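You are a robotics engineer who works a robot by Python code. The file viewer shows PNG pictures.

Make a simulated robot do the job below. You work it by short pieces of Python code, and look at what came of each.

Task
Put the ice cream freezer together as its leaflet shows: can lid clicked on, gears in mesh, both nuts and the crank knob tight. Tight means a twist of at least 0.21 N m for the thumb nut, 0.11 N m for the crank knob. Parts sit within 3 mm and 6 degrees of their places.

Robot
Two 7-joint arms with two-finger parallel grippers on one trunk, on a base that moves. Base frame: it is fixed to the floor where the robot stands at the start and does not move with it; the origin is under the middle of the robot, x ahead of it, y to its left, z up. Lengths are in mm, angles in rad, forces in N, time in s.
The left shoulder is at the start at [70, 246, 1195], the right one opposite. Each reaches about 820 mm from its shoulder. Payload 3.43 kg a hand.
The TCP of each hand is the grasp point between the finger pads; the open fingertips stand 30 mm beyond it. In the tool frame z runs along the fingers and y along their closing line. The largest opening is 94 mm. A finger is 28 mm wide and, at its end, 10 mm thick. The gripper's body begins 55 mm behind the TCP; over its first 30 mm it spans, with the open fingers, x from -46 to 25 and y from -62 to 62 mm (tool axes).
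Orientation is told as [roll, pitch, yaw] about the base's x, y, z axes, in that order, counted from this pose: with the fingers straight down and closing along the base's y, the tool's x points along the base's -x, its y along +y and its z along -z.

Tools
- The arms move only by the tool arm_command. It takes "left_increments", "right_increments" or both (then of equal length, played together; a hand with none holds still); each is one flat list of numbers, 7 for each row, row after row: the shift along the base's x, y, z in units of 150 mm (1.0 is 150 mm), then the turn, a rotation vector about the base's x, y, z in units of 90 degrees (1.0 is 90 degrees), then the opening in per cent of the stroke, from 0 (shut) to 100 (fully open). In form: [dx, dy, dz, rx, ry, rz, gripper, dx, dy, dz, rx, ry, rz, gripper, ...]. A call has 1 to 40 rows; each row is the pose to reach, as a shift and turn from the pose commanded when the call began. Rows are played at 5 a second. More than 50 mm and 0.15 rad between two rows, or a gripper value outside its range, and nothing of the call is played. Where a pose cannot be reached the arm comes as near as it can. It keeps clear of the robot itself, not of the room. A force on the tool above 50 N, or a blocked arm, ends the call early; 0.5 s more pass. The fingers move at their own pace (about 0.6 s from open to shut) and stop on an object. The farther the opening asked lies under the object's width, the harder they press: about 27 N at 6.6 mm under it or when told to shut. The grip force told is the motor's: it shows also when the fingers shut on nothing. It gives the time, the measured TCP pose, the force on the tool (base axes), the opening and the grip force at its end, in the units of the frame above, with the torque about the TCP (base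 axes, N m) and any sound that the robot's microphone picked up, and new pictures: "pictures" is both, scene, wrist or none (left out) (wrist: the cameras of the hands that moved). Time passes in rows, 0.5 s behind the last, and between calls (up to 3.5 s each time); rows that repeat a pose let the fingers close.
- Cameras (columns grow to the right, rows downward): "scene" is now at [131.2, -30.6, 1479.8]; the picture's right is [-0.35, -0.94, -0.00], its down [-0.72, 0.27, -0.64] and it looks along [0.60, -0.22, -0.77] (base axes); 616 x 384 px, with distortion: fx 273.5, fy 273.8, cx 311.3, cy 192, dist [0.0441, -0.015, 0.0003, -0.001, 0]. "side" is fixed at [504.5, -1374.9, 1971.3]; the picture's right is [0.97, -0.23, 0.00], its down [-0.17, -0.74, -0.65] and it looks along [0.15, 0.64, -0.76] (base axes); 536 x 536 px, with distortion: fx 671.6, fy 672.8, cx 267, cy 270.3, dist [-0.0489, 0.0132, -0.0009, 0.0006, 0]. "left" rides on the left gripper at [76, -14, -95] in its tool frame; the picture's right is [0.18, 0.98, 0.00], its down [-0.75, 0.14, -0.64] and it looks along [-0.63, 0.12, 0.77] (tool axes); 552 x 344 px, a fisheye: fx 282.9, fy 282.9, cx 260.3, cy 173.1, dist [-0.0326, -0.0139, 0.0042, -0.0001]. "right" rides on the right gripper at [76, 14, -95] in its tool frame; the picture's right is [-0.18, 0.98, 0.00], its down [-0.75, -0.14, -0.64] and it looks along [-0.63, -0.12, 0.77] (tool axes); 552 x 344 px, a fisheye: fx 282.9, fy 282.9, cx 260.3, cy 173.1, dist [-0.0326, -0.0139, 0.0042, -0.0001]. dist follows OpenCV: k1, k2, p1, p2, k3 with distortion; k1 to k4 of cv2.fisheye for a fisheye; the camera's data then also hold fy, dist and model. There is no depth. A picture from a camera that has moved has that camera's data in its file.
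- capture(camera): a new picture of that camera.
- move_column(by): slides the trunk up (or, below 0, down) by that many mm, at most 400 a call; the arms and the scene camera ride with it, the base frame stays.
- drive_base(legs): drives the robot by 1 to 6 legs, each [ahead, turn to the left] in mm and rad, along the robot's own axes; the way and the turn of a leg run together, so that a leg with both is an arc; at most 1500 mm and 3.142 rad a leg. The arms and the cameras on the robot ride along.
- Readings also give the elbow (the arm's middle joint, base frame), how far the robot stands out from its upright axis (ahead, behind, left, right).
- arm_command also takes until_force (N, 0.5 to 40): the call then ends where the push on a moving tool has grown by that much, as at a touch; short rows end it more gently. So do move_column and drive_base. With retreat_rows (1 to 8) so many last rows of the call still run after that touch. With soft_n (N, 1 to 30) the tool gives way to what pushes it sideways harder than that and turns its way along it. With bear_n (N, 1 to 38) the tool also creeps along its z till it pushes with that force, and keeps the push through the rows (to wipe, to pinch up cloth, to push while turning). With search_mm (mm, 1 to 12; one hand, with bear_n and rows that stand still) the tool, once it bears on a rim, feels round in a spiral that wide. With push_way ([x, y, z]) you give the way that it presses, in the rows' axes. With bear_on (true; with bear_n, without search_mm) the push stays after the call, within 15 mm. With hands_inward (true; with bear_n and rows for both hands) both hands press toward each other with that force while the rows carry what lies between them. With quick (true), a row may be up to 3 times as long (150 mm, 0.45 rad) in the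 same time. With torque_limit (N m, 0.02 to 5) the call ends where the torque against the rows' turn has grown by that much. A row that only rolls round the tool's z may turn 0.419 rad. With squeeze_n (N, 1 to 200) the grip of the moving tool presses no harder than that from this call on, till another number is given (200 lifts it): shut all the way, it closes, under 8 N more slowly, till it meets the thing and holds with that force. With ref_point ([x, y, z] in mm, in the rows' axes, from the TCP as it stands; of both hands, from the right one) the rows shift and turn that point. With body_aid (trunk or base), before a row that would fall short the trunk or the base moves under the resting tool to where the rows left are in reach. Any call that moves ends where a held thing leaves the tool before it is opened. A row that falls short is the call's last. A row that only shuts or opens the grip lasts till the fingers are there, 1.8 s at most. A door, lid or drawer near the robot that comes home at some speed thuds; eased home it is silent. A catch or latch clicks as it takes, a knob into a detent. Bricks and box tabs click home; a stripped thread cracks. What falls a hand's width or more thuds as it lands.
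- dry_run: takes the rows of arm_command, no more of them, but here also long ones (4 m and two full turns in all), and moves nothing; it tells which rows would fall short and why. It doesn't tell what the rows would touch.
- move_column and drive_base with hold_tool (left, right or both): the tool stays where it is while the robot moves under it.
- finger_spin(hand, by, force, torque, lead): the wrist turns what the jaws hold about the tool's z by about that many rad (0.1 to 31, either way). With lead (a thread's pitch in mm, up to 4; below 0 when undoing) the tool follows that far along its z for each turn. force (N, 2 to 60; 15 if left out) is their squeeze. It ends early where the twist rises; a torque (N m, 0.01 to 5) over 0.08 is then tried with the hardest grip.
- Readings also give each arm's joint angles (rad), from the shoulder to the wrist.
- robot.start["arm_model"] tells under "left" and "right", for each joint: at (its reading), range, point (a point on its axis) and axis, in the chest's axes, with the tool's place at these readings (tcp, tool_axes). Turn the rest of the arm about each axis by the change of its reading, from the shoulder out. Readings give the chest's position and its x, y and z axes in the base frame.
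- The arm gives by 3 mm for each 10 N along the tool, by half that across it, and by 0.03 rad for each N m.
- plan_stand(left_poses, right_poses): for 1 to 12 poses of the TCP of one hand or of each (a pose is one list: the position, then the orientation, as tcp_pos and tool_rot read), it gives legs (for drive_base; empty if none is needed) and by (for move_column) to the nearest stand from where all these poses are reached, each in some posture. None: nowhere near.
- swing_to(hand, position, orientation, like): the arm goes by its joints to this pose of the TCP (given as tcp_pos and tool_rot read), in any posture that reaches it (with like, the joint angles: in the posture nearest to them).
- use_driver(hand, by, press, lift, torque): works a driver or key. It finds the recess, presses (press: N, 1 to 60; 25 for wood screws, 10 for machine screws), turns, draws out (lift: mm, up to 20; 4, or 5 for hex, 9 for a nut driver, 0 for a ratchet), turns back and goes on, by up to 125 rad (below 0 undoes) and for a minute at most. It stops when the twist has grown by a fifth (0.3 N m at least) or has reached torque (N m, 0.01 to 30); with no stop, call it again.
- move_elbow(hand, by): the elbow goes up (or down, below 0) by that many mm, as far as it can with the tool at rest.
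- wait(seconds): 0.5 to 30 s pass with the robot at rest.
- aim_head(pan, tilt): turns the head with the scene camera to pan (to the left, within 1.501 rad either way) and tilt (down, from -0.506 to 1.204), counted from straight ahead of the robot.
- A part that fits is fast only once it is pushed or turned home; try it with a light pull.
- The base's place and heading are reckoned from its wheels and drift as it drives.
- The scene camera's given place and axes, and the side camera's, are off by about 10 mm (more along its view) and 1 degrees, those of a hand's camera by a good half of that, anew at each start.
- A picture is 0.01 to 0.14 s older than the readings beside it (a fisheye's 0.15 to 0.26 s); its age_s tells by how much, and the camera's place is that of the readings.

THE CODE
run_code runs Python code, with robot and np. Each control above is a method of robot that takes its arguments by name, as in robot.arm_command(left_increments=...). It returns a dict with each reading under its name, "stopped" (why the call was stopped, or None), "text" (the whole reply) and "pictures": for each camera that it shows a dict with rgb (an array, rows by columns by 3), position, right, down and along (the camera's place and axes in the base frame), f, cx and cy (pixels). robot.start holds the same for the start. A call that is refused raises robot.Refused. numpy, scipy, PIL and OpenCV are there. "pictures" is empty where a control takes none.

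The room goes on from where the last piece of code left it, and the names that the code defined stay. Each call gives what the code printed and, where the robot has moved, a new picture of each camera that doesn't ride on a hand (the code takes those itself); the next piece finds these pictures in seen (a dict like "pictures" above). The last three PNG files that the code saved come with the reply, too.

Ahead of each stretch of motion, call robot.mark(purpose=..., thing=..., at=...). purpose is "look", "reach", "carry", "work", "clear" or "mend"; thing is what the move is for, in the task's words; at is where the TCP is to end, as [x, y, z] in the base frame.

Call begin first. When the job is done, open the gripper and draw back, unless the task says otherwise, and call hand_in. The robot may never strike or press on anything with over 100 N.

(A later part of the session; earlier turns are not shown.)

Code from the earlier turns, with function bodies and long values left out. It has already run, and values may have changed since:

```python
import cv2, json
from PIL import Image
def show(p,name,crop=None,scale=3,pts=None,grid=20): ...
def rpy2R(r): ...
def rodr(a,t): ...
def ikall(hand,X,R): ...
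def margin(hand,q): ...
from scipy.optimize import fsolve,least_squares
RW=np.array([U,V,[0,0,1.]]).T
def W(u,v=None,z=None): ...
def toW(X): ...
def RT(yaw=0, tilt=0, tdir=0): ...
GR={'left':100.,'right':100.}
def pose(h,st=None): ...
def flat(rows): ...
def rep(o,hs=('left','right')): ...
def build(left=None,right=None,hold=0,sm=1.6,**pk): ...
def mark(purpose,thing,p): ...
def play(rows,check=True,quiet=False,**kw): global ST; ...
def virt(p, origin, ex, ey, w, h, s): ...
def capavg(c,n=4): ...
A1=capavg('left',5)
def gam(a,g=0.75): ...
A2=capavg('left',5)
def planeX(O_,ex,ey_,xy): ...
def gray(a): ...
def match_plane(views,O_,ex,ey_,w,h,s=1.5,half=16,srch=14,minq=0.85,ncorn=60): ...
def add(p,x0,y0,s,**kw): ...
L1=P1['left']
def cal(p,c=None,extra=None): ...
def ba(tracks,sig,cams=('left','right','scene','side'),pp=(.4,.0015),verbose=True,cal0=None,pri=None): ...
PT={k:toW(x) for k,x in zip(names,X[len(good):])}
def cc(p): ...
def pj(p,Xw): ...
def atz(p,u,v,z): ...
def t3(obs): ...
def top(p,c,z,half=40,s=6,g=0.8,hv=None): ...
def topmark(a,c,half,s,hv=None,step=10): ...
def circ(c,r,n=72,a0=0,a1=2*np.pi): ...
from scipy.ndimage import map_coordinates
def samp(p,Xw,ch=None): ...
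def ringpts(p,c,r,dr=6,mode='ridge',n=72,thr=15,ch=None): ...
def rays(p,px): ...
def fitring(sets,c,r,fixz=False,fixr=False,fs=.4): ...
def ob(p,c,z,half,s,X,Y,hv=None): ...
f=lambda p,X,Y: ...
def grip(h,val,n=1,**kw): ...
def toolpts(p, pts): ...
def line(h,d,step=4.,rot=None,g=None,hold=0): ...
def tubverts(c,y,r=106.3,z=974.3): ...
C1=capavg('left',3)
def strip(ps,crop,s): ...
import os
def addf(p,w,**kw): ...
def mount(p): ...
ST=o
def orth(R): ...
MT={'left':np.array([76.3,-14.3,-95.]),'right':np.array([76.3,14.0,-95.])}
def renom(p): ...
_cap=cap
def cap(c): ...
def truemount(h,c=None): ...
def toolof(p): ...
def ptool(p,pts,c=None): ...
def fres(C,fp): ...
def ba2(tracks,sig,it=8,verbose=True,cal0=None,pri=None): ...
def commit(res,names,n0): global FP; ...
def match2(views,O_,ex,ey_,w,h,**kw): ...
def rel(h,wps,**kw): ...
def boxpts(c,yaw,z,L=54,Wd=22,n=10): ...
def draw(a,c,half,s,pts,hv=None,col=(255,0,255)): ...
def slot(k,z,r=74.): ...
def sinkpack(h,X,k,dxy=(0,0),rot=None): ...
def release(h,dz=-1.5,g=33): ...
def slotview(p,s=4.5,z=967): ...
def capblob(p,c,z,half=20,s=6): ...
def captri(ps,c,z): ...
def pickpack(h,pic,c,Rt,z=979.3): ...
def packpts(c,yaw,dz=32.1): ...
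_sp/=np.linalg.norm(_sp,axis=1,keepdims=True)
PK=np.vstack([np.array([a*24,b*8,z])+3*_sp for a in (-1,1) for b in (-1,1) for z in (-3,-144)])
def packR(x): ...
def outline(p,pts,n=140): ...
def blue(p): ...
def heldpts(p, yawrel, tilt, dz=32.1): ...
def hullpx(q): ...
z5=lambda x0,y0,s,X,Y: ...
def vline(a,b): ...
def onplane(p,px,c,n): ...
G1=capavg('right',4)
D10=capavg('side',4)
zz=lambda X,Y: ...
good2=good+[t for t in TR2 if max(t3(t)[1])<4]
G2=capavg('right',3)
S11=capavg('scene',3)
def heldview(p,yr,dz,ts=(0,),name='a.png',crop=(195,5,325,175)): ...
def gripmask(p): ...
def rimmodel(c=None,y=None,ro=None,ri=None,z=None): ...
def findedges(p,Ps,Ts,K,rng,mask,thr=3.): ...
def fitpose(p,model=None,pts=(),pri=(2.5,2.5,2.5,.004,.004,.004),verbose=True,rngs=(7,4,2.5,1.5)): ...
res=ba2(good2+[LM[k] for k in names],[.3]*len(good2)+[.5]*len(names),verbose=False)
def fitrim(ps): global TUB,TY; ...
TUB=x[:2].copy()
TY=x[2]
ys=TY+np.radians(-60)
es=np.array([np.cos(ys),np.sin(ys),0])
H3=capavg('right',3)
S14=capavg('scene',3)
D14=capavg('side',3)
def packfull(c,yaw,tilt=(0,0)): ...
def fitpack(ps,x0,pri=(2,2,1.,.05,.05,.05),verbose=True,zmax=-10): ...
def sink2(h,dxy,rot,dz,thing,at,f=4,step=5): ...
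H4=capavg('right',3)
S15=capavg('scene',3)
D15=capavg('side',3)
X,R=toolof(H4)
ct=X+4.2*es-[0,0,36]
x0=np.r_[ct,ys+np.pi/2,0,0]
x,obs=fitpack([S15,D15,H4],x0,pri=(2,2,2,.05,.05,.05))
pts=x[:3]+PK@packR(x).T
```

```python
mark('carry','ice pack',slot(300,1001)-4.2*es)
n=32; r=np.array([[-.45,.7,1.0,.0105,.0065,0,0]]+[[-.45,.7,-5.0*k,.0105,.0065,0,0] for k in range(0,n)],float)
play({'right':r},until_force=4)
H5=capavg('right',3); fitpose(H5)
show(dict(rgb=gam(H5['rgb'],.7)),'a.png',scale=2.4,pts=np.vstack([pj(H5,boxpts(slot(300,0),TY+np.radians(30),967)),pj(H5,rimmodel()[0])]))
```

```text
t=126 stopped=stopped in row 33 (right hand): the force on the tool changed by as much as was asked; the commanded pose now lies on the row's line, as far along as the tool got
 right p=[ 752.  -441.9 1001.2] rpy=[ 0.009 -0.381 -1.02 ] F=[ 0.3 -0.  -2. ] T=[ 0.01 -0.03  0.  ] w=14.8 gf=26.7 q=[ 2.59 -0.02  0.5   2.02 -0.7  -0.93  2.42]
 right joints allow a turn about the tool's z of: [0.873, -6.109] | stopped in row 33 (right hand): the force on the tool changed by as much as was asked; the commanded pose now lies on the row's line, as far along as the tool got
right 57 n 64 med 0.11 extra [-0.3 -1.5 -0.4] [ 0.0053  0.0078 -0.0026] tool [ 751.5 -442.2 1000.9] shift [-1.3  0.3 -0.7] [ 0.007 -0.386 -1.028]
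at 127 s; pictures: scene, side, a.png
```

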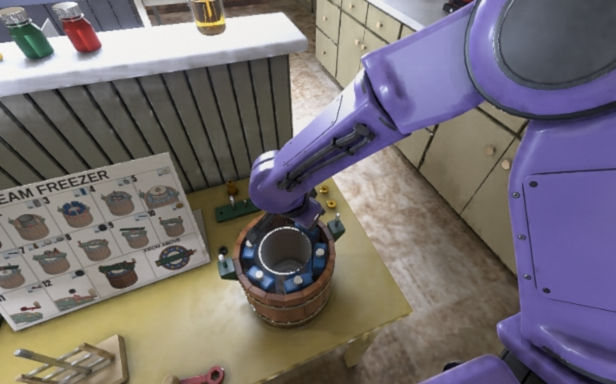

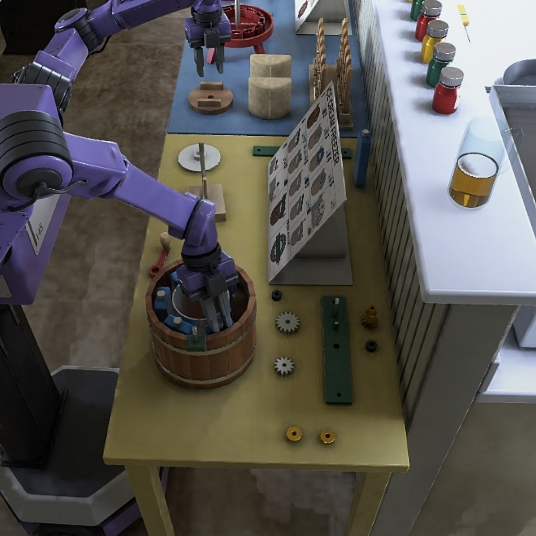

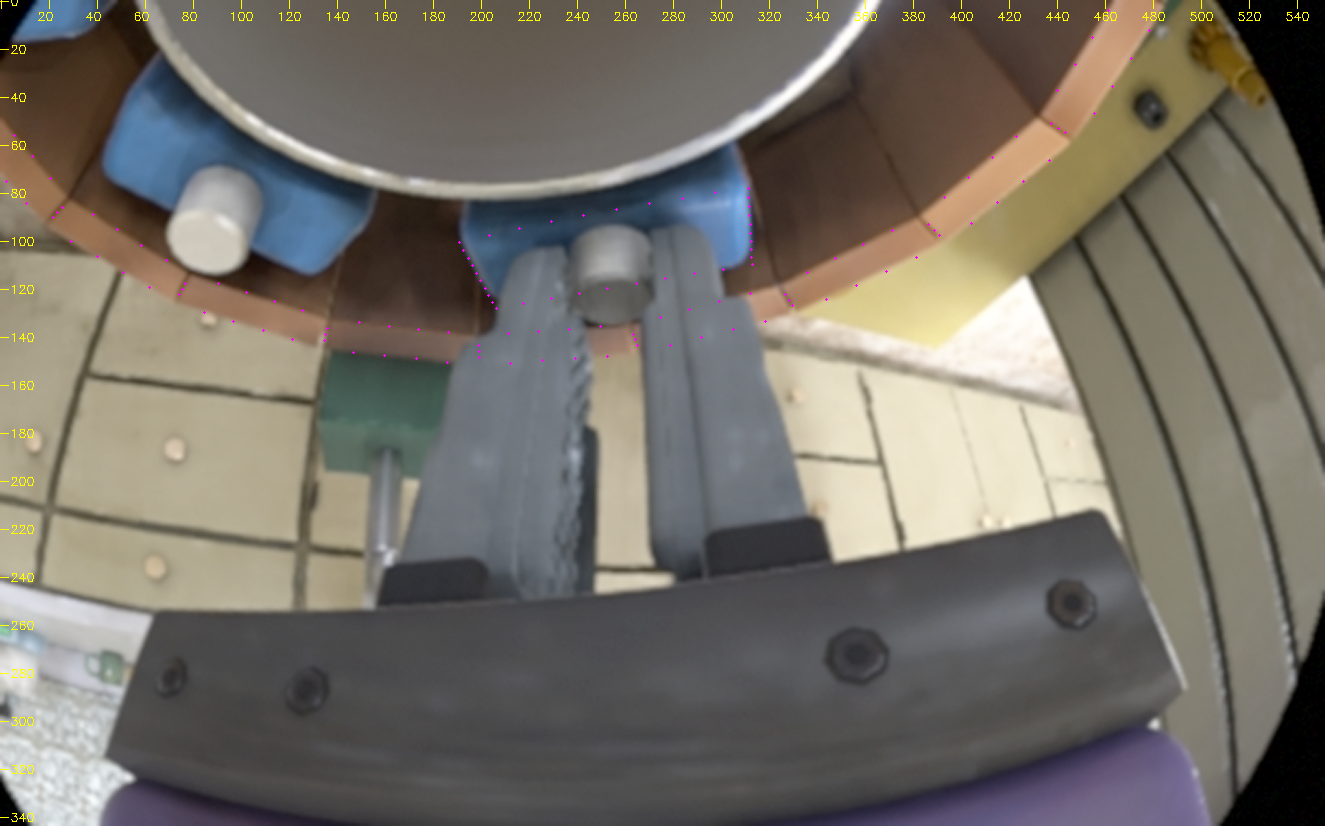

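```python
p,R=pose('right'); mark('clear','ice pack',[670,-660,1130])
release('right',-.8,23)
play(build(right=[(p+[-3,5,30],None,23,20),(p+[-5,0,110],None,35),([670,-660,1130],RT(0),60)]))
S16=capavg('scene',5); D16=capavg('side',5); Image.fromarray(slotview(S16)).save('c.png')
def grid(xs,ys,zs): return np.array([[x,y,z] for x in xs for y in ys for z in zs],float)
def handpts(h,w):
    L=lambda a,b,n: np.linspace(a,b,n); sy=-13 if h=='left' else 13; o={}
    o['finger']=np.vstack([grid((-14,0,14),(s*w/2,s*(w/2+10)),L(0,30,4)) for s in (1,-1)]+[grid((-14,0,14),(s*w/2,s*(w/2+20)),L(-55,-5,5)) for s in (1,-1)])
    o['body']=np.vstack([grid(L(-25,25,5),L(-62,62,11),L(-120,-55,7)),grid((-48,-36),L(-32,32,5),L(-125,-62,6))])
    o['cam']=np.vstack([[84,sy,-102]+21*_sp[:60],np.linspace([35,0,-140],[90,sy,-120],8)])
    a=np.linspace(0,2*np.pi,16,endpoint=False); o['wrist']=np.vstack([np.c_[37*np.cos(a),37*np.sin(a),np.full(16,z)] for z in (-125,-140,-155)]+[[0,0,-195]+56*_sp])
    return o
def sdbox(X,lo,hi): d=np.maximum(np.array(lo)-X,X-np.array(hi)); return np.linalg.norm(np.maximum(d,0),axis=1)+np.minimum(d.max(1),0)
def sdcyl(X,c,r,z): d=np.c_[np.hypot(X[:,0]-c[0],X[:,1]-c[1])-r,X[:,2]-z]; return np.linalg.norm(np.maximum(d,0),axis=1)+np.minimum(d.max(1),0)
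def sdleaf(X):
    u=X[:,0]+.027*(X[:,1]-215); z=X[:,2]; Pq=np.c_[u,z]; tri_=np.array([[829,800],[982,1066],[1024,800.]]); ds=[];ins=np.ones(len(X),bool)
    for a,b in zip(tri_,np.roll(tri_,-1,0)):
        e=b-a; t=np.clip((Pq-a)@e/(e@e),0,1); ds.append(np.linalg.norm(Pq-a-t[:,None]*e,axis=1)); ins&=(e[0]*(Pq[:,1]-a[1])-e[1]*(Pq[:,0]-a[0]))<0
    d=np.c_[np.min(ds,0)*np.where(ins,-1,1),np.abs(X[:,1]-6)-211]; return np.linalg.norm(np.maximum(d,0),axis=1)+np.minimum(d.max(1),0)
ENV={'wall':lambda X:sdbox(X,[1124,-540,0],[1300,3000,1200]),'counter':lambda X:sdbox(X,[1072,-575,1196],[1400,3000,1232]),'leaflet':sdleaf,'table':lambda X:X[:,2]-800,
 'rack':lambda X:sdbox(X,[930,370,0],[1095,900,1015]),'blocks':lambda X:sdbox(X,[740,400,0],[900,700,900]),'tub':lambda X:sdcyl(X,TUB,108,971),
 'studs':lambda X:np.minimum(sdcyl(X,PT['studL'],5,1030),sdcyl(X,PT['studR'],5,1030)),'ears':lambda X:np.minimum(sdcyl(X,PT['studL'],21,989),sdcyl(X,PT['studR'],21,989)),'dasher':lambda X:np.minimum(sdcyl(X,PT['dash'],6,1003),sdcyl(X,PT['dash'],52,945))}
def clear(h,X,R,w=30,skip=(),extra=None):
    best=(1e9,); parts=handpts(h,w)
    if extra is not None: parts['held']=extra
    for k,pts in parts.items():
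        Q=X+pts@R.T
        for e,f in ENV.items():
            if e in skip or (k,e) in skip: continue
            d=f(Q).min()
            if d<best[0]: best=(round(float(d),1),k,e)
    return best
def leangrasp(c,al,t,flip=False,back=5.):
    # c: centre of the pack's shoulders; the fingers' lower corner sits 1 mm over them, 'back' mm toward the lean
    R=RT(al-np.pi+(np.pi if flip else 0),t,al-np.pi); e=np.array([np.cos(al),np.sin(al),0]); corner=c+e*back*np.cos(t)*0+[0,0,1.]
    return corner-R@np.array([-14 if flip else 14,0,30.]),R
c4=np.array([1071,158,947.])
for flip in (False,True):
    for t in (40,50,60,70):
        row=[]
        for al in (95,102,109,116,123):
            g,R=leangrasp(c4,np.radians(al),np.radians(t),flip); a=clear('left',g,R,34)
            g2,R2=leangrasp(slot(0,967.5),np.radians(al-2.5),np.radians(t),flip); b=clear('left',g2,R2,22,skip=[('finger','tub')])
            row.append('%d: %s %s-%s / %s %s-%s'%(al,*a,*b))
        print(flip,t,' | '.join(row))
```

```text
t=131 stopped=None
 right p=[ 669.8 -660.1 1129.9] rpy=[ 0.002 -0.004 -0.001] F=[ 0.3  0.6 -0.2] T=[-0.01  0.01  0.01] w=56.2 gf=0.1 q=[ 2.7   1.5   0.82  2.16 -0.44 -2.33  1.51]
 right joints allow a turn about the tool's z of: [1.396, -4.538]
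False 40 95: -6.6 body-wall / 34.4 cam-ears | 102: -2.5 body-wall / 22.2 cam-studs | 109: -1.6 body-leaflet / 7.1 cam-studs | 116: -9.2 body-leaflet / -1.0 cam-studs | 123: -12.3 body-leaflet / -3.1 cam-studs
False 50 95: -5.3 body-wall / 17.0 body-studs | 102: 0.7 body-wall / 9.8 cam-ears | 109: -4.6 body-leaflet / -2.8 cam-ears | 116: -12.4 body-leaflet / -7.0 cam-ears | 123: -18.3 body-leaflet / -9.8 cam-ears
False 60 95: -4.0 body-wall / 5.4 body-studs | 102: 1.5 body-leaflet / -0.3 body-studs | 109: -5.2 body-leaflet / -8.6 cam-ears | 116: -15.0 body-leaflet / -18.0 cam-ears | 123: -19.9 body-leaflet / -18.8 cam-ears
False 70 95: -19.2 wrist-rack / 5.4 body-studs | 102: -18.4 wrist-rack / -0.3 body-studs | 109: -16.6 wrist-rack / -9.0 cam-ears | 116: -14.8 body-leaflet / -16.9 cam-ears | 123: -22.6 body-leaflet / -18.7 cam-ears
True 40 95: -6.6 body-wall / 37.6 body-studs | 102: -2.5 body-wall / 30.0 body-studs | 109: -1.6 body-leaflet / 25.4 body-studs | 116: -9.2 body-leaflet / 27.9 body-studs | 123: -12.3 body-leaflet / 29.7 body-studs
True 50 95: -5.3 body-wall / 17.0 body-studs | 102: 0.7 body-wall / 20.7 body-studs | 109: -4.6 body-leaflet / 6.1 body-studs | 116: -12.4 body-leaflet / 5.5 body-studs | 123: -18.3 body-leaflet / 7.0 body-studs
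True 60 95: -4.0 body-wall / 5.4 body-studs | 102: 1.5 body-leaflet / -0.3 body-studs | 109: -5.2 body-leaflet / 2.6 body-studs | 116: -15.0 body-leaflet / 2.2 body-studs | 123: -19.9 body-leaflet / 3.0 body-studs
True 70 95: -23.6 wrist-rack / -2.1 body-tub | 102: -18.7 wrist-rack / -3.0 body-tub | 109: -16.7 wrist-rack / -8.1 body-ears | 116: -14.8 body-leaflet / -8.1 body-ears | 123: -22.6 body-leaflet / -8.1 body-ears
at 131 s; pictures: scene, side, c.png
```

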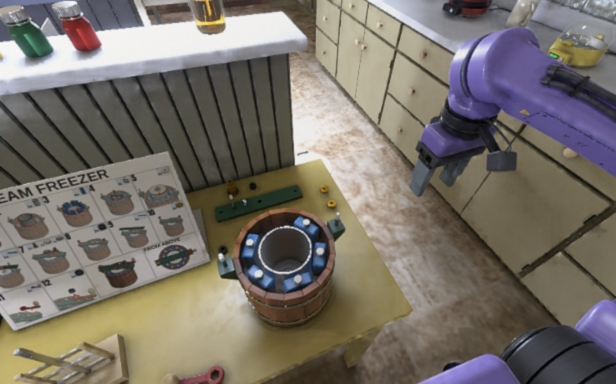

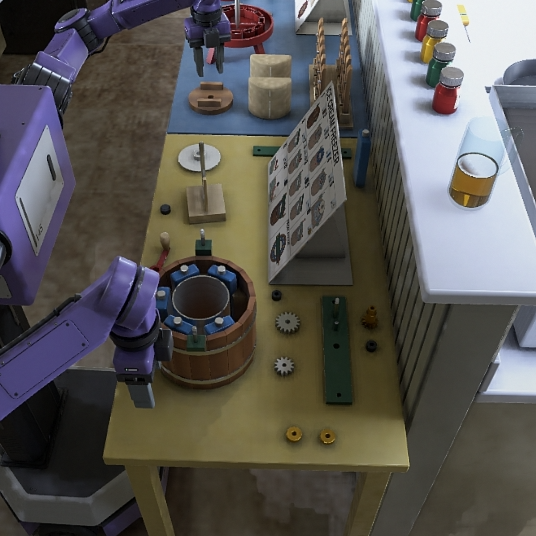

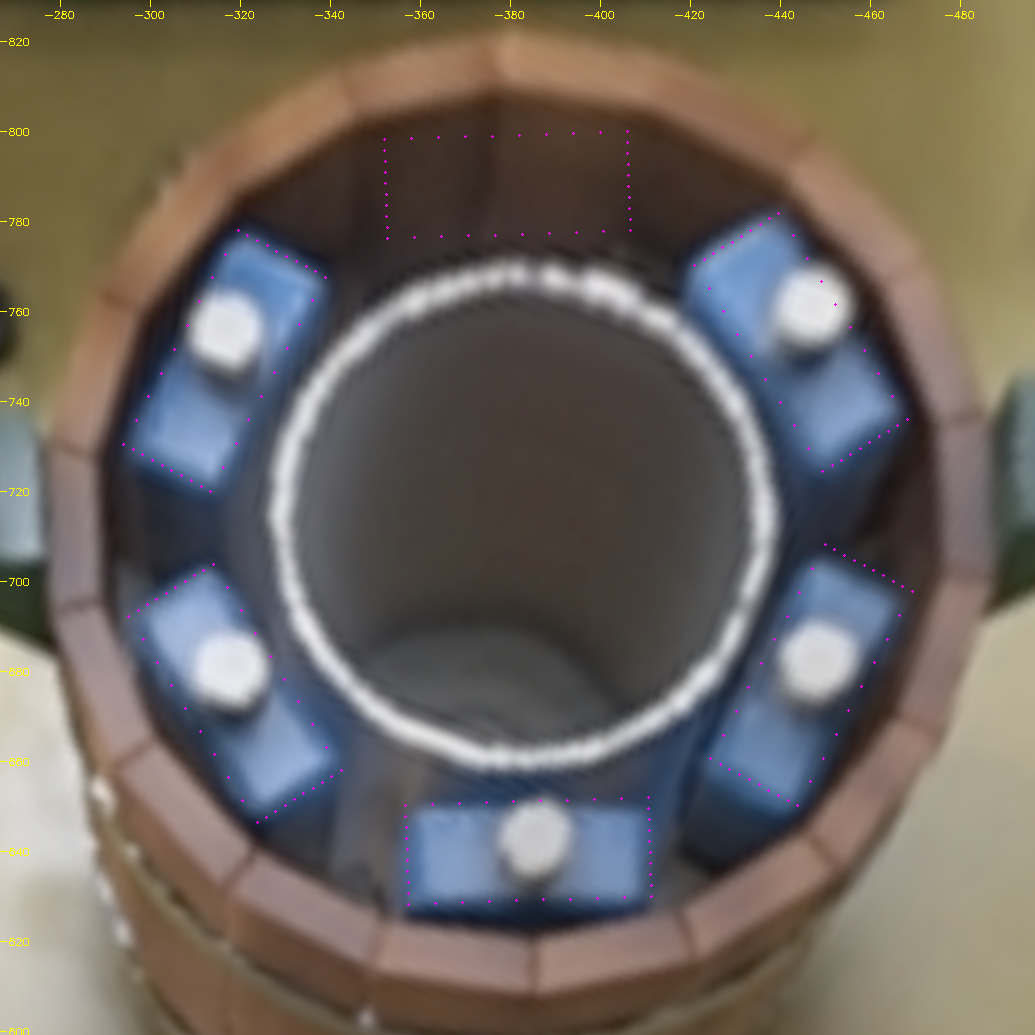

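```python
show(dict(rgb=gam(D16['rgb'],.55)),'a.png',(260,170,380,300),8,grid=10)
Xg,Rg=toolof(G1); hp=handpts('right',38.1)
allp=np.vstack(list(hp.values()))
def boxedges(lo,hi,n=12):
    o=[]
    for ax in range(3):
        for a in (0,1):
            for b in (0,1):
                for s in np.linspace(0,1,n):
                    f=[a,b]; f.insert(ax,s); o.append(np.array(lo)+np.array(f)*(np.array(hi)-lo))
    return np.array(o)
be=boxedges([-25,-56,-120],[25,56,-55])
show(dict(rgb=gam(D10['rgb'],.6)),'b.png',(265,235,355,370),7,pts=pj(D10,Xg+be@Rg.T),grid=10)
Xg,Rg=toolof(G2)
show(dict(rgb=gam(S11['rgb'],.6)),'c.png',(280,10,440,220),4.5,pts=pj(S11,Xg+np.vstack([be,boxedges([-48,-32,-125],[-25,32,-62],6),hp['cam'],hp['wrist']])@Rg.T),grid=10)
print(atz(D16,295,257,802),atz(D16,345,257,802))
```

```text
[ 902.64727608 -122.41629707  802.        ] [1020.41531778 -118.2281492   802.        ]
at 131 s; pictures: a.png, b.png, c.png
```

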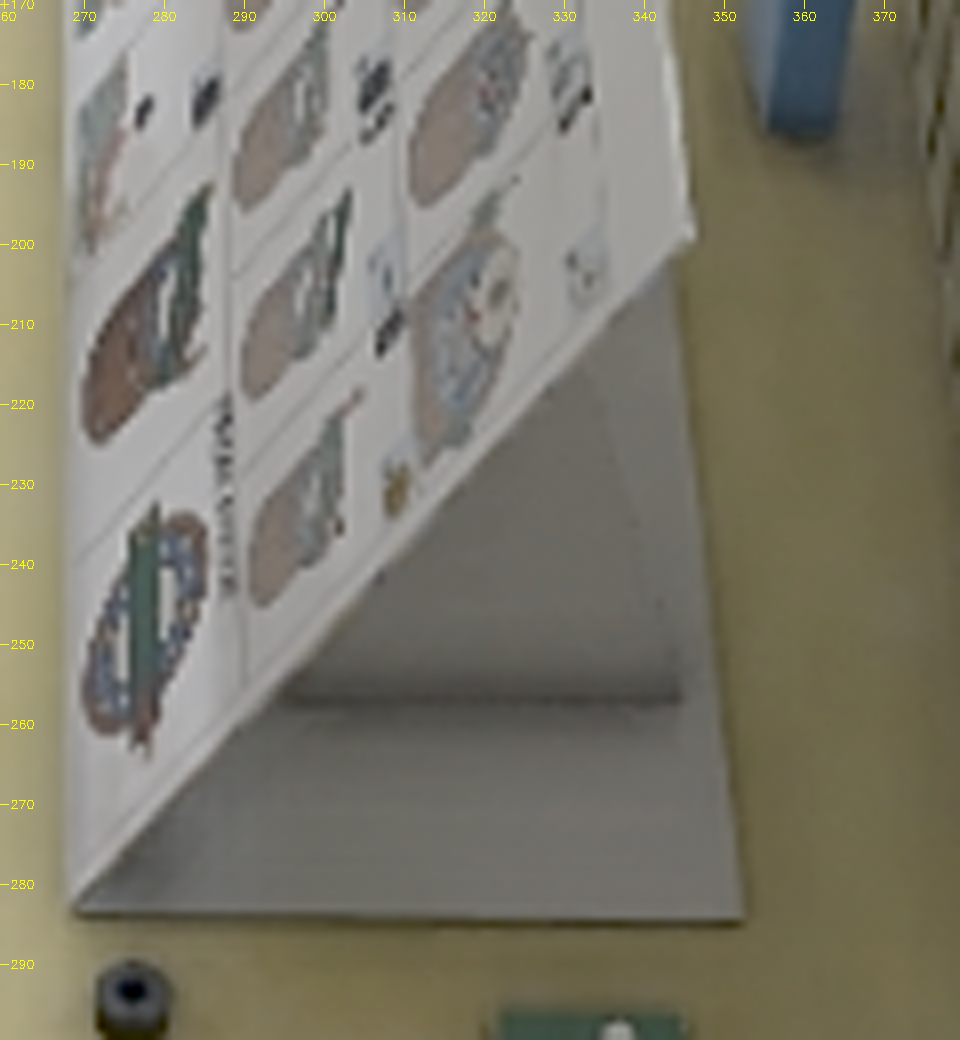

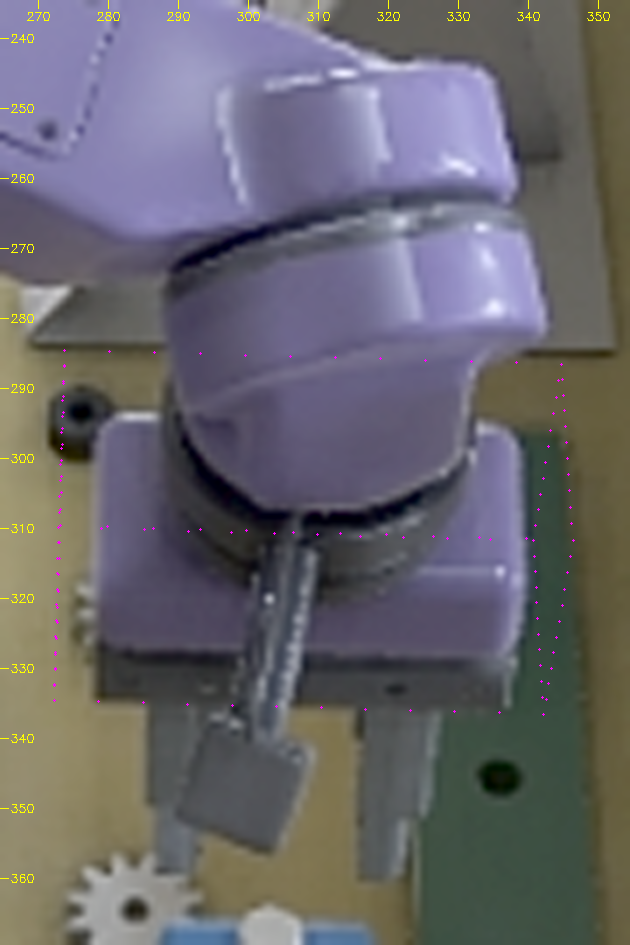

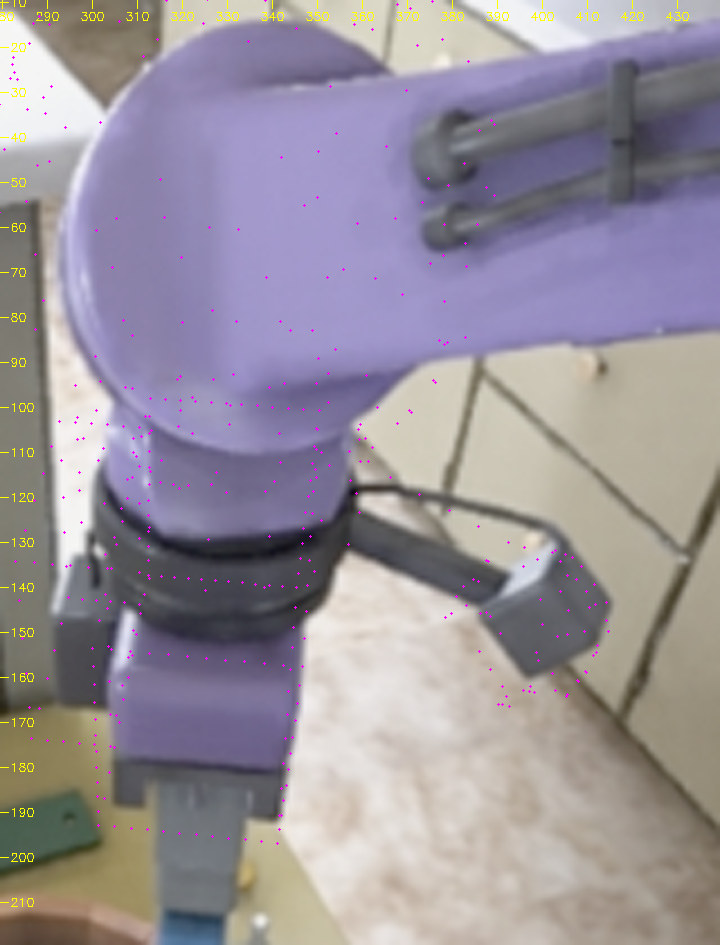

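```python
def handpts(h,w):
    L=lambda a,b,n: np.linspace(a,b,n); sy=-13 if h=='left' else 13; o={}; hw=max(48.5,w/2+16)
    o['finger']=np.vstack([grid((-14,0,14),(s*w/2,s*(w/2+10)),L(0,30,4)) for s in (1,-1)]+[grid((-14,0,14),(s*w/2,s*(w/2+16)),L(-55,-5,6)) for s in (1,-1)])
    o['body']=np.vstack([grid(L(-25,25,7),L(-hw,hw,13),L(-103,-55,7)),grid((-46,-36),L(-26,26,7),L(-122,-64,7))])
    o['cam']=np.vstack([[86,sy,-104]+20*_sp,np.linspace([35,0,-135],[90,sy,-120],8),np.linspace([35,0,-122],[75,sy,-108],8)])
    a=np.linspace(0,2*np.pi,24,endpoint=False); o['wrist']=np.vstack([np.c_[36*np.cos(a),36*np.sin(a),np.full(24,z)] for z in (-104,-115,-125,-140,-155)]+[[0,0,-192]+54*_sp])
    return o
def sdpoly(Pq,poly):
    ds=[];ins=np.ones(len(Pq),bool); poly=np.array(poly,float)
    for a,b in zip(poly,np.roll(poly,-1,0)):
        e=b-a; t=np.clip((Pq-a)@e/(e@e),0,1); ds.append(np.linalg.norm(Pq-a-t[:,None]*e,axis=1)); ins&=(e[0]*(Pq[:,1]-a[1])-e[1]*(Pq[:,0]-a[0]))<0
    return np.min(ds,0)*np.where(ins,-1,1)
def sdleaf(X):
    Pq=np.c_[X[:,0]+.027*(X[:,1]-215),X[:,2]]; out=[]
    for poly,hv in (([[827,802],[979,1066],[984,1063],[832,800]],211),([[829,800],[955,1015],[1016,800]],135),([[829,800],[829,804],[1025,804],[1025,800]],211)):
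        d=np.c_[sdpoly(Pq,poly),np.abs(X[:,1]-6)-hv]; out.append(np.linalg.norm(np.maximum(d,0),axis=1)+np.minimum(d.max(1),0))
    return np.min(out,0)
ENV['leaflet']=sdleaf
for flip in (False,True):
    for t in (15,25,35,45,55,65):
        row=[]
        for al in (95,105,115,125,135,150):
            g,R=leangrasp(c4,np.radians(al),np.radians(t),flip); a=clear('left',g,R,34)
            g2,R2=leangrasp(slot(0,967.5),np.radians(al-2.5),np.radians(t),flip); b=clear('left',g2,R2,22,skip=[('finger','tub')])
            row.append('%d: %.0f %s-%s /%.0f'%(al,a[0],a[1][:2],a[2][:2],b[0]))
        print(flip,t,' | '.join(row))
```

```text
False 15 95: -18 wr-co /55 | 105: -11 wr-co /44 | 115: -10 wr-co /38 | 125: -10 wr-co /38 | 135: -6 wr-co /45 | 150: -3 ca-le /64
False 25 95: -7 wr-co /42 | 105: -3 wr-co /24 | 115: 4 wr-co /15 | 125: 8 bo-le /13 | 135: -1 ca-le /24 | 150: -3 ca-le /51
False 35 95: 6 wr-co /38 | 105: 10 bo-wa /14 | 115: 12 bo-le /-4 | 125: 4 bo-le /-4 | 135: -1 bo-le /10 | 150: -3 wr-le /44
False 45 95: 8 bo-wa /30 | 105: 15 bo-wa /11 | 115: 11 bo-le /-3 | 125: 4 bo-le /-3 | 135: -3 bo-le /7 | 150: -3 ca-le /22
False 55 95: 9 bo-wa /20 | 105: 18 bo-wa /3 | 115: 9 bo-le /-14 | 125: 1 bo-le /-16 | 135: -3 bo-le /-4 | 150: -3 ca-le /-4
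False 65 95: -6 wr-ra /17 | 105: -1 wr-ra /-1 | 115: 2 wr-ra /-19 | 125: 1 bo-le /-20 | 135: -2 bo-le /-15 | 150: -3 wr-le /-25
True 15 95: -18 wr-co /76 | 105: -16 wr-co /76 | 115: -9 wr-co /77 | 125: -13 ca-wa /77 | 135: -20 ca-wa /77 | 150: -27 ca-wa /76
True 25 95: -9 wr-co /63 | 105: -4 wr-co /60 | 115: 2 wr-co /61 | 125: 3 ca-wa /63 | 135: -0 ca-wa /62 | 150: -3 ca-wa /60
True 35 95: 6 bo-wa /50 | 105: 10 bo-wa /41 | 115: 12 bo-le /40 | 125: 4 bo-le /42 | 135: -2 bo-le /41 | 150: -3 wr-le /43
True 45 95: 8 bo-wa /34 | 105: 15 bo-wa /25 | 115: 11 bo-le /18 | 125: 4 bo-le /20 | 135: -3 bo-le /19 | 150: -3 bo-le /28
True 55 95: 9 bo-wa /20 | 105: 18 bo-wa /11 | 115: 9 bo-le /-3 | 125: 1 bo-le /-0 | 135: -3 bo-le /-1 | 150: -2 wr-le /10
True 65 95: -4 wr-ra /8 | 105: -4 wr-ra /-1 | 115: 3 wr-ra /-3 | 125: 1 bo-le /-2 | 135: -2 bo-le /-2 | 150: -3 wr-le /2
at 131 s; pictures: none, as the robot has not moved
```

```python
def ikstand(h,X,R,stand,zc=1194):
    u0,v0,hd=stand; Rz=rodr(np.array([0,0,1.]),hd); q,e=ikall(h,Rz.T@(np.array(X)-[u0,v0,zc]),Rz.T@R); return q,e@Rz.T+[u0,v0,zc]
def best(h,X,R,stand,zc=1194,br=-1):
    q,e=ikstand(h,X,R,stand,zc); k=(q[:,5]*br>0)&(e[:,2]>zc-20) if len(q) else []
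    if not len(q) or not k.any(): return None
    q=q[k];e=e[k]; i=margin(h,q).argmax(); return round(float(margin(h,q)[i]),2),q[i].round(2),e[i].round(),len(q)
S1p=(301,-294,-.018)
for flip in (False,True):
    g,R=leangrasp(c4,np.radians(107),np.radians(45),flip); g2,R2=leangrasp(slot(0,967.5),np.radians(104.5),np.radians(45),flip)
    print('flip',flip,'place',best('left',g2,R2,S1p),best('left',g2+[0,0,190],R2,S1p))
    for st in [(440,-230,-.2),(440,-230,0),(450,-200,0),(420,-150,0),(470,-270,-.1),(470,-250,.26),(430,-190,-.2)]:
        print('  ',st,best('left',g,R,st),best('left',g+[-20,110,50],R,st))
```

```text
flip False place (0.67, array([ 1.51,  0.56,  1.47,  1.84, -1.45, -0.78,  0.19]), array([ 638.,   75., 1176.]), 20) (0.74, array([ 1.74,  0.53,  1.74,  1.78, -1.03, -1.18,  0.3 ]), array([ 637.,   67., 1245.]), 26)
   (440, -230, -0.2) (1.06, array([ 1.63,  1.34,  1.24,  1.1 , -0.19, -1.46, -1.16]), array([ 705.,  248., 1190.]), 33) (0.62, array([ 1.39,  1.28,  1.73,  0.65, -0.15, -2.  , -1.04]), array([ 718.,  240., 1179.]), 35)
   (440, -230, 0) (0.79, array([ 1.51,  0.93,  1.37,  0.83, -0.17, -1.54, -1.13]), array([ 706.,  231., 1177.]), 31) None
   (450, -200, 0) (0.99, array([ 1.55,  1.  ,  1.34,  1.03, -0.24, -1.41, -1.1 ]), array([ 701.,  274., 1183.]), 31) (0.64, array([ 1.47,  1.  ,  1.67,  0.68, -0.22, -1.9 , -1.01]), array([ 701.,  274., 1178.]), 33)
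   (420, -150, 0) (0.93, array([ 1.54,  0.86,  1.34,  0.97, -0.26, -1.35, -1.07]), array([ 700.,  298., 1181.]), 31) (0.68, array([ 1.46,  0.92,  1.7 ,  0.72, -0.3 , -1.8 , -0.97]), array([ 688.,  309., 1175.]), 34)
   (470, -270, -0.1) (0.98, array([ 1.54,  1.25,  1.34,  1.01, -0.17, -1.56, -1.17]), array([ 709.,  220., 1184.]), 31) (0.29, array([ 1.4 ,  1.04,  1.92,  0.32, -0.22, -2.25, -1.02]), array([ 756.,  186., 1176.]), 37)
   (470, -250, 0.26) None None
   (430, -190, -0.2) (1.14, array([ 1.59,  1.31,  1.3 ,  1.18, -0.27, -1.37, -1.11]), array([ 701.,  285., 1188.]), 33) (0.83, array([ 1.43,  1.34,  1.66,  0.86, -0.2 , -1.83, -1.02]), array([ 695.,  288., 1183.]), 39)
flip True place (0.64, array([ 2.16,  0.26,  0.76,  1.84, -0.29, -0.17,  2.36]), array([ 626.,    0., 1334.]), 16) (0.4, array([ 2.56,  0.29,  0.82,  1.78,  0.05, -0.61,  2.54]), array([ 548.,   11., 1420.]), 22)
   (440, -230, -0.2) (1.06, array([ 1.81,  1.31,  0.99,  1.1 , -0.11, -1.43,  1.93]), array([ 708.,  246., 1201.]), 33) (0.62, array([ 1.39,  1.29,  1.73,  0.66, -0.15, -2.  ,  2.11]), array([ 718.,  240., 1179.]), 36)
   (440, -230, 0) (0.8, array([ 1.52,  0.93,  1.37,  0.83, -0.17, -1.54,  2.01]), array([ 705.,  231., 1177.]), 31) None
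   (450, -200, 0) (0.99, array([ 1.63,  0.98,  1.2 ,  1.03, -0.16, -1.38,  1.99]), array([ 703.,  272., 1194.]), 31) (0.65, array([ 1.47,  1.  ,  1.67,  0.68, -0.22, -1.9 ,  2.13]), array([ 701.,  274., 1178.]), 33)
   (420, -150, 0) (0.93, array([ 1.61,  0.85,  1.22,  0.97, -0.17, -1.33,  2.03]), array([ 702.,  296., 1191.]), 31) (0.68, array([ 1.46,  0.92,  1.7 ,  0.72, -0.3 , -1.8 ,  2.17]), array([ 688.,  309., 1175.]), 34)
   (470, -270, -0.1) (0.98, array([ 1.54,  1.25,  1.34,  1.01, -0.17, -1.56,  1.97]), array([ 709.,  220., 1184.]), 31) (0.29, array([ 1.4 ,  1.04,  1.91,  0.33, -0.22, -2.25,  2.13]), array([ 756.,  187., 1175.]), 37)
   (470, -250, 0.26) None None
   (430, -190, -0.2) (1.05, array([ 1.92,  1.26,  0.84,  1.18, -0.1 , -1.31,  1.93]), array([ 708.,  280., 1212.]), 33) (0.83, array([ 1.43,  1.34,  1.65,  0.86, -0.2 , -1.83,  2.12]), array([ 695.,  288., 1183.]), 39)
at 131 s; pictures: none, as the robot has not moved
```

```python
ODO=[np.eye(3),np.zeros(3)]; ST['odo']=ODO
def pose(h,st=None):
    st=st or ST; Ro,to=st.get('odo',(np.eye(3),np.zeros(3)))
    return toW(Ro@np.array(st[h+'_tcp_pos'])+to),RW.T@Ro@rpy2R(st[h+'_tool_rot'])
def flat(rows):
    M=ODO[0].T@RW; r=np.c_[rows[:,:3]@M.T/150,rows[:,3:6]@M.T/(np.pi/2),np.clip(rows[:,6],0,100)]
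    return [float(x) for x in r.ravel()]
def mark(purpose,thing,p): robot.mark(purpose=purpose,thing=thing,at=[float(x) for x in ODO[0].T@(W(p)-ODO[1])])
def took(o):
    global ST
    o['odo']=ODO; ST=o; return o
def play(rows,check=True,quiet=False,**kw):
    args={h+'_increments':flat(r) for h,r in rows.items()}
    if check:
        d=robot.dry_run(**args)
        if check=='only' : print(len(list(rows.values())[0]),d['text']); return d
        if 'every row is in reach' not in d['text']:
            print('DRY',d['text']); raise RuntimeError('dry run')
    o=took(robot.arm_command(**args,**kw))
    for h,r in rows.items(): GR[h]=float(np.clip(r[-1,6],0,100))
    if not quiet: rep(o,list(rows))
    return o
def cap(c):
    p=renom(_cap(c))
    if c!='side': p['odo']=ODO
    return p
def stand():
    x,y,h=ST['robot x, y, heading']; c=toW(ODO[0]@np.array(ST['chest position'])+ODO[1]); a=RW.T@ODO[0]@np.array(ST['chest axes'][0]); return np.array([c[0],c[1],np.arctan2(a[1],a[0])])
def drive(legs):
    global ODO
    o=robot.drive_base(legs=legs); ODO=[ODO[0].copy(),ODO[1].copy()]; took(o); rep(o); print('stand',stand().round(3))
HOME=stand(); print(HOME)
def legsto(t,back=False):
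    s=stand(); d=np.array(t[:2])-s[:2]; a=np.arctan2(d[1],d[0]) if not back else np.arctan2(-d[1],-d[0]); L=np.linalg.norm(d)*(-1 if back else 1)
    return [[0,float(a-s[2])],[float(L),0],[0,float(t[2]-a)]]
lg=legsto((445,-235,-.2)); print(lg)
g4,R4=leangrasp(c4,np.radians(106),np.radians(45)); mark('reach','ice pack',[918,192,1115])
drive(lg)
J1=capavg('scene',4); J2=capavg('left',3); J3=capavg('right',3); D17=capavg('side',3)
show(J1,'a.png',scale=2,pts=pj(J1,np.vstack([rimmodel()[0],[PT[k] for k in PT]])))
show(J2,'b.png',scale=2,pts=pj(J2,np.vstack([[PT[k] for k in PT]])))
```

```text
[ 3.02010437e+02 -2.94238331e+02 -2.09319508e-02]
[[0, 0.41369141288277994], [154.77465849534642, 0], [0, -0.5927594620572139]]
t=135 stopped=None
 left p=[ 907.7  200.3 1112.6] rpy=[-0.003 -0.002 -1.382] F=[ 0.9  0.9 -0.6] T=[-0.01 -0.   -0.06] w=36.9 gf=0.0 q=[ 2.59  1.74  0.97  1.86 -0.46 -2.68  0.11]
 right p=[ 749.9 -655.4 1130.4] rpy=[ 0.    -0.003 -0.164] F=[-0.1  0.2  1.1] T=[-0.   -0.03  0.02] w=56.2 gf=0.1 q=[ 2.7   1.49  0.82  2.15 -0.44 -2.33  1.51]
stand [ 4.43607e+02 -2.36105e+02 -1.83000e-01]
at 135 s; pictures: scene, side, a.png, b.png
```

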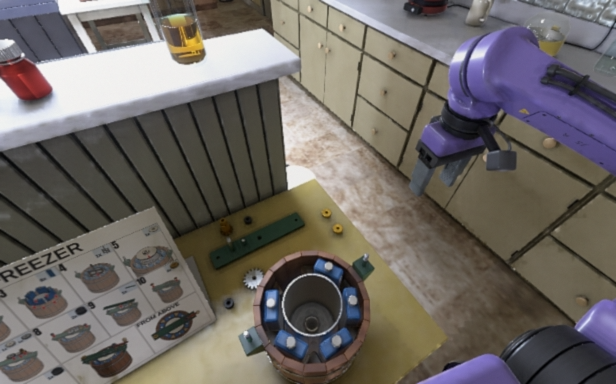

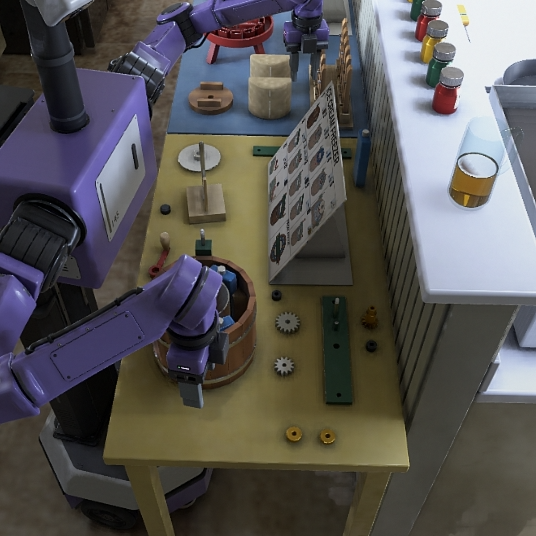

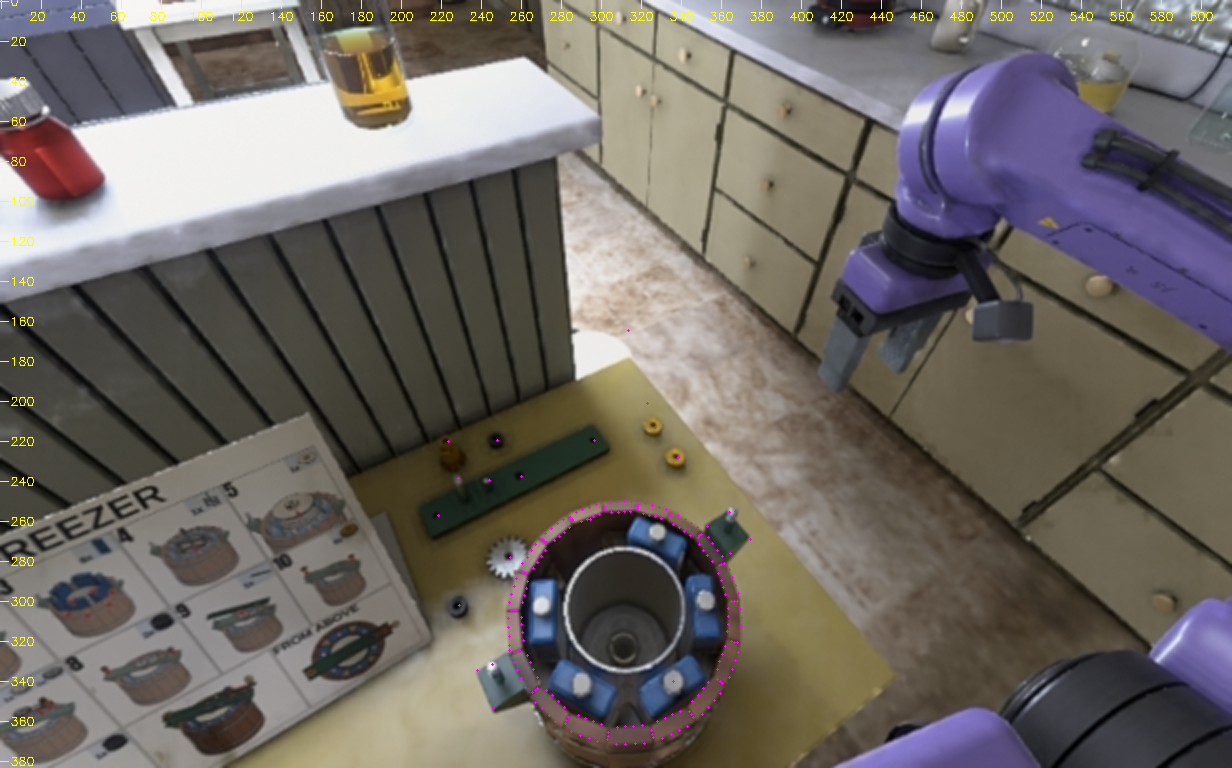

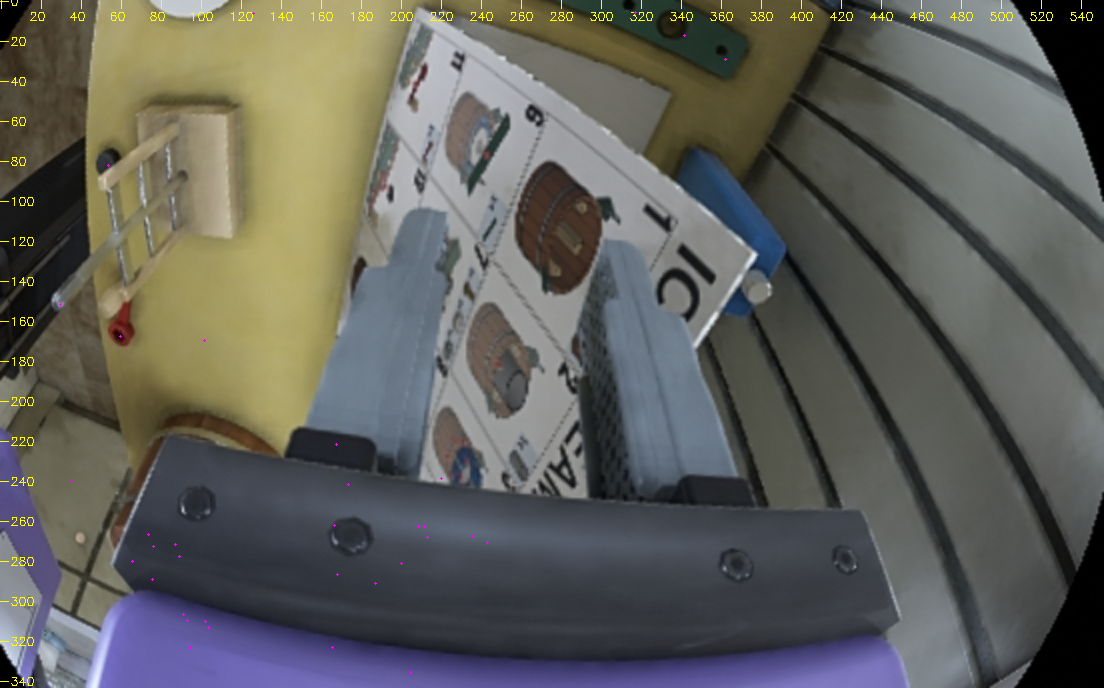

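```python
Xl=res[2][:len(good2)]@RW; c=Xl.mean(0); nl=np.linalg.svd(Xl-c)[2][2]; nl*=np.sign(nl[0]); exl=np.cross(nl,[0,0,1.]);exl/=np.linalg.norm(exl); eyl=np.cross(nl,exl); OL=c-exl*(-(198-c[1]))*-1-eyl*((1048-c[2])/-eyl[2]); print(OL,np.std((Xl-c)@nl))
LREF=[]
for p in (A2,C1,L1,A1):
    im=cv2.GaussianBlur(gray(virt(cc(p),OL,exl,eyl,410,300,1.5)),(0,0),1.2); m=gripmask(p); mp=dict(cc(p)); mp['rgb']=m*255
    mk=cv2.dilate((virt(mp,OL,exl,eyl,410,300,1.5)>0).astype(np.uint8)|(im<3),np.ones((35,35),np.uint8))
    for x,y in cv2.goodFeaturesToTrack(im,50,0.03,22,blockSize=9,mask=1-mk)[:,0].astype(int):
        if min(x,y)>=34 and x<im.shape[1]-34 and y<im.shape[0]-34: LREF.append((x,y,im[y-16:y+17,x-16:x+17]))
def leafpts(p,srch=14,minq=.88):
    im=cv2.GaussianBlur(gray(virt(cc(p),OL,exl,eyl,410,300,1.5)),(0,0),1.2); out=[]
    for x,y,t in LREF:
        m=cv2.matchTemplate(im[y-16-srch:y+17+srch,x-16-srch:x+17+srch],t,cv2.TM_CCOEFF_NORMED); _,q,_,(a,b)=cv2.minMaxLoc(m)
        if q<minq or min(a,b)==0 or max(a,b)==2*srch: continue
        da=.5*(m[b,a-1]-m[b,a+1])/(m[b,a-1]-2*m[b,a]+m[b,a+1]); db=.5*(m[b-1,a]-m[b+1,a])/(m[b-1,a]-2*m[b,a]+m[b+1,a])
        out.append((OL+exl*x/1.5+eyl*y/1.5,pj(p,OL+exl*(x+a+da-srch)/1.5+eyl*(y+b+db-srch)/1.5)[0]))
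    return out
def register(ps,rim=True):
    piv=W(*stand()[:2],0); R0_,t0_=ODO[0].copy(),ODO[1].copy(); x=np.zeros(3+6*len(ps)); md=rimmodel(); masks=[gripmask(p) for p in ps]
    def setx(x):
        Rz=rodr(np.array([0,0,1.]),x[2]); ODO[0]=Rz@R0_; ODO[1]=Rz@(t0_-piv)+piv+np.r_[x[:2],0]
        for i,p in enumerate(ps): p['extra']=x[3+6*i:9+6*i].copy()
    for rng in (5,2.5,1.5):
        setx(x); lp=[leafpts(p) for p in ps]; ed=[findedges(p,*md,rng,m) for p,m in zip(ps,masks)]
        def res(x):
            setx(x); r=[]
            for i,(p,l,(ok,q,n)) in enumerate(zip(ps,lp,ed)):
                if len(l): r.append(((pj(p,np.array([a for a,b in l]))-np.array([b for a,b in l]))/.6).ravel())
                if rim and ok.sum()>30: r.append(((pj(p,md[0][ok])-q[ok])*n[ok]).sum(1)/1.2)
                r.append(x[3+6*i:9+6*i]/(np.array([.9]*3+[.002]*3) if p['cam'] in MT else np.array([.6]*3+[.001]*3))*.7)
            return np.concatenate(r)
        s=least_squares(res,x,loss='soft_l1',x_scale=np.r_[1,1,.002,np.tile([1,1,1,.002,.002,.002],len(ps))]); x=s.x
    setx(x); print('odo fix',x[:3].round(4),[(len(l),int(e[0].sum())) for l,e in zip(lp,ed)],'med',np.median(np.abs(s.fun)).round(2),[p['extra'].round(3).tolist() for p in ps],'stand',stand().round(3))
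register([J1,J2])
cp4,e=t3([(J2,*pj(J2,capblob(J2,c4,958,12))[0]),(D16,*z5(300,60,7,461,499))]); print(cp4,e,capblob(J2,c4,958,12))
Image.fromarray(draw(topmark(top(J2,c4,946,50,6),c4,50,6),c4,50,6,boxpts(cp4,np.radians(94),946))).save('b.png')
Image.fromarray(topmark(top(J2,[1060,230],800,110,4),[1060,230],110,4)).save('a.png')
print('leaflet corner',onplane(J2,(378,127),OL,nl))
```

```text
[ 969.77824516  200.27495547 1048.        ] 0.2071679623514883
odo fix [ 0.683  -0.4683 -0.0045] [(92, 181), (73, 0)] med 0.11 [[-0.222, 0.192, 0.061, 0.001, 0.001, -0.0], [-0.245, 1.188, -0.296, 0.0, -0.001, -0.001]] stand [ 4.44386e+02 -2.36385e+02 -1.87000e-01]
[1069.7  161.5  957.3] [0.2, 0.2] [1069.5         161.83333333  958.        ]
leaflet corner [ 979.01638154  219.92761315 1065.00697169]
at 135 s; pictures: b.png, a.png
```

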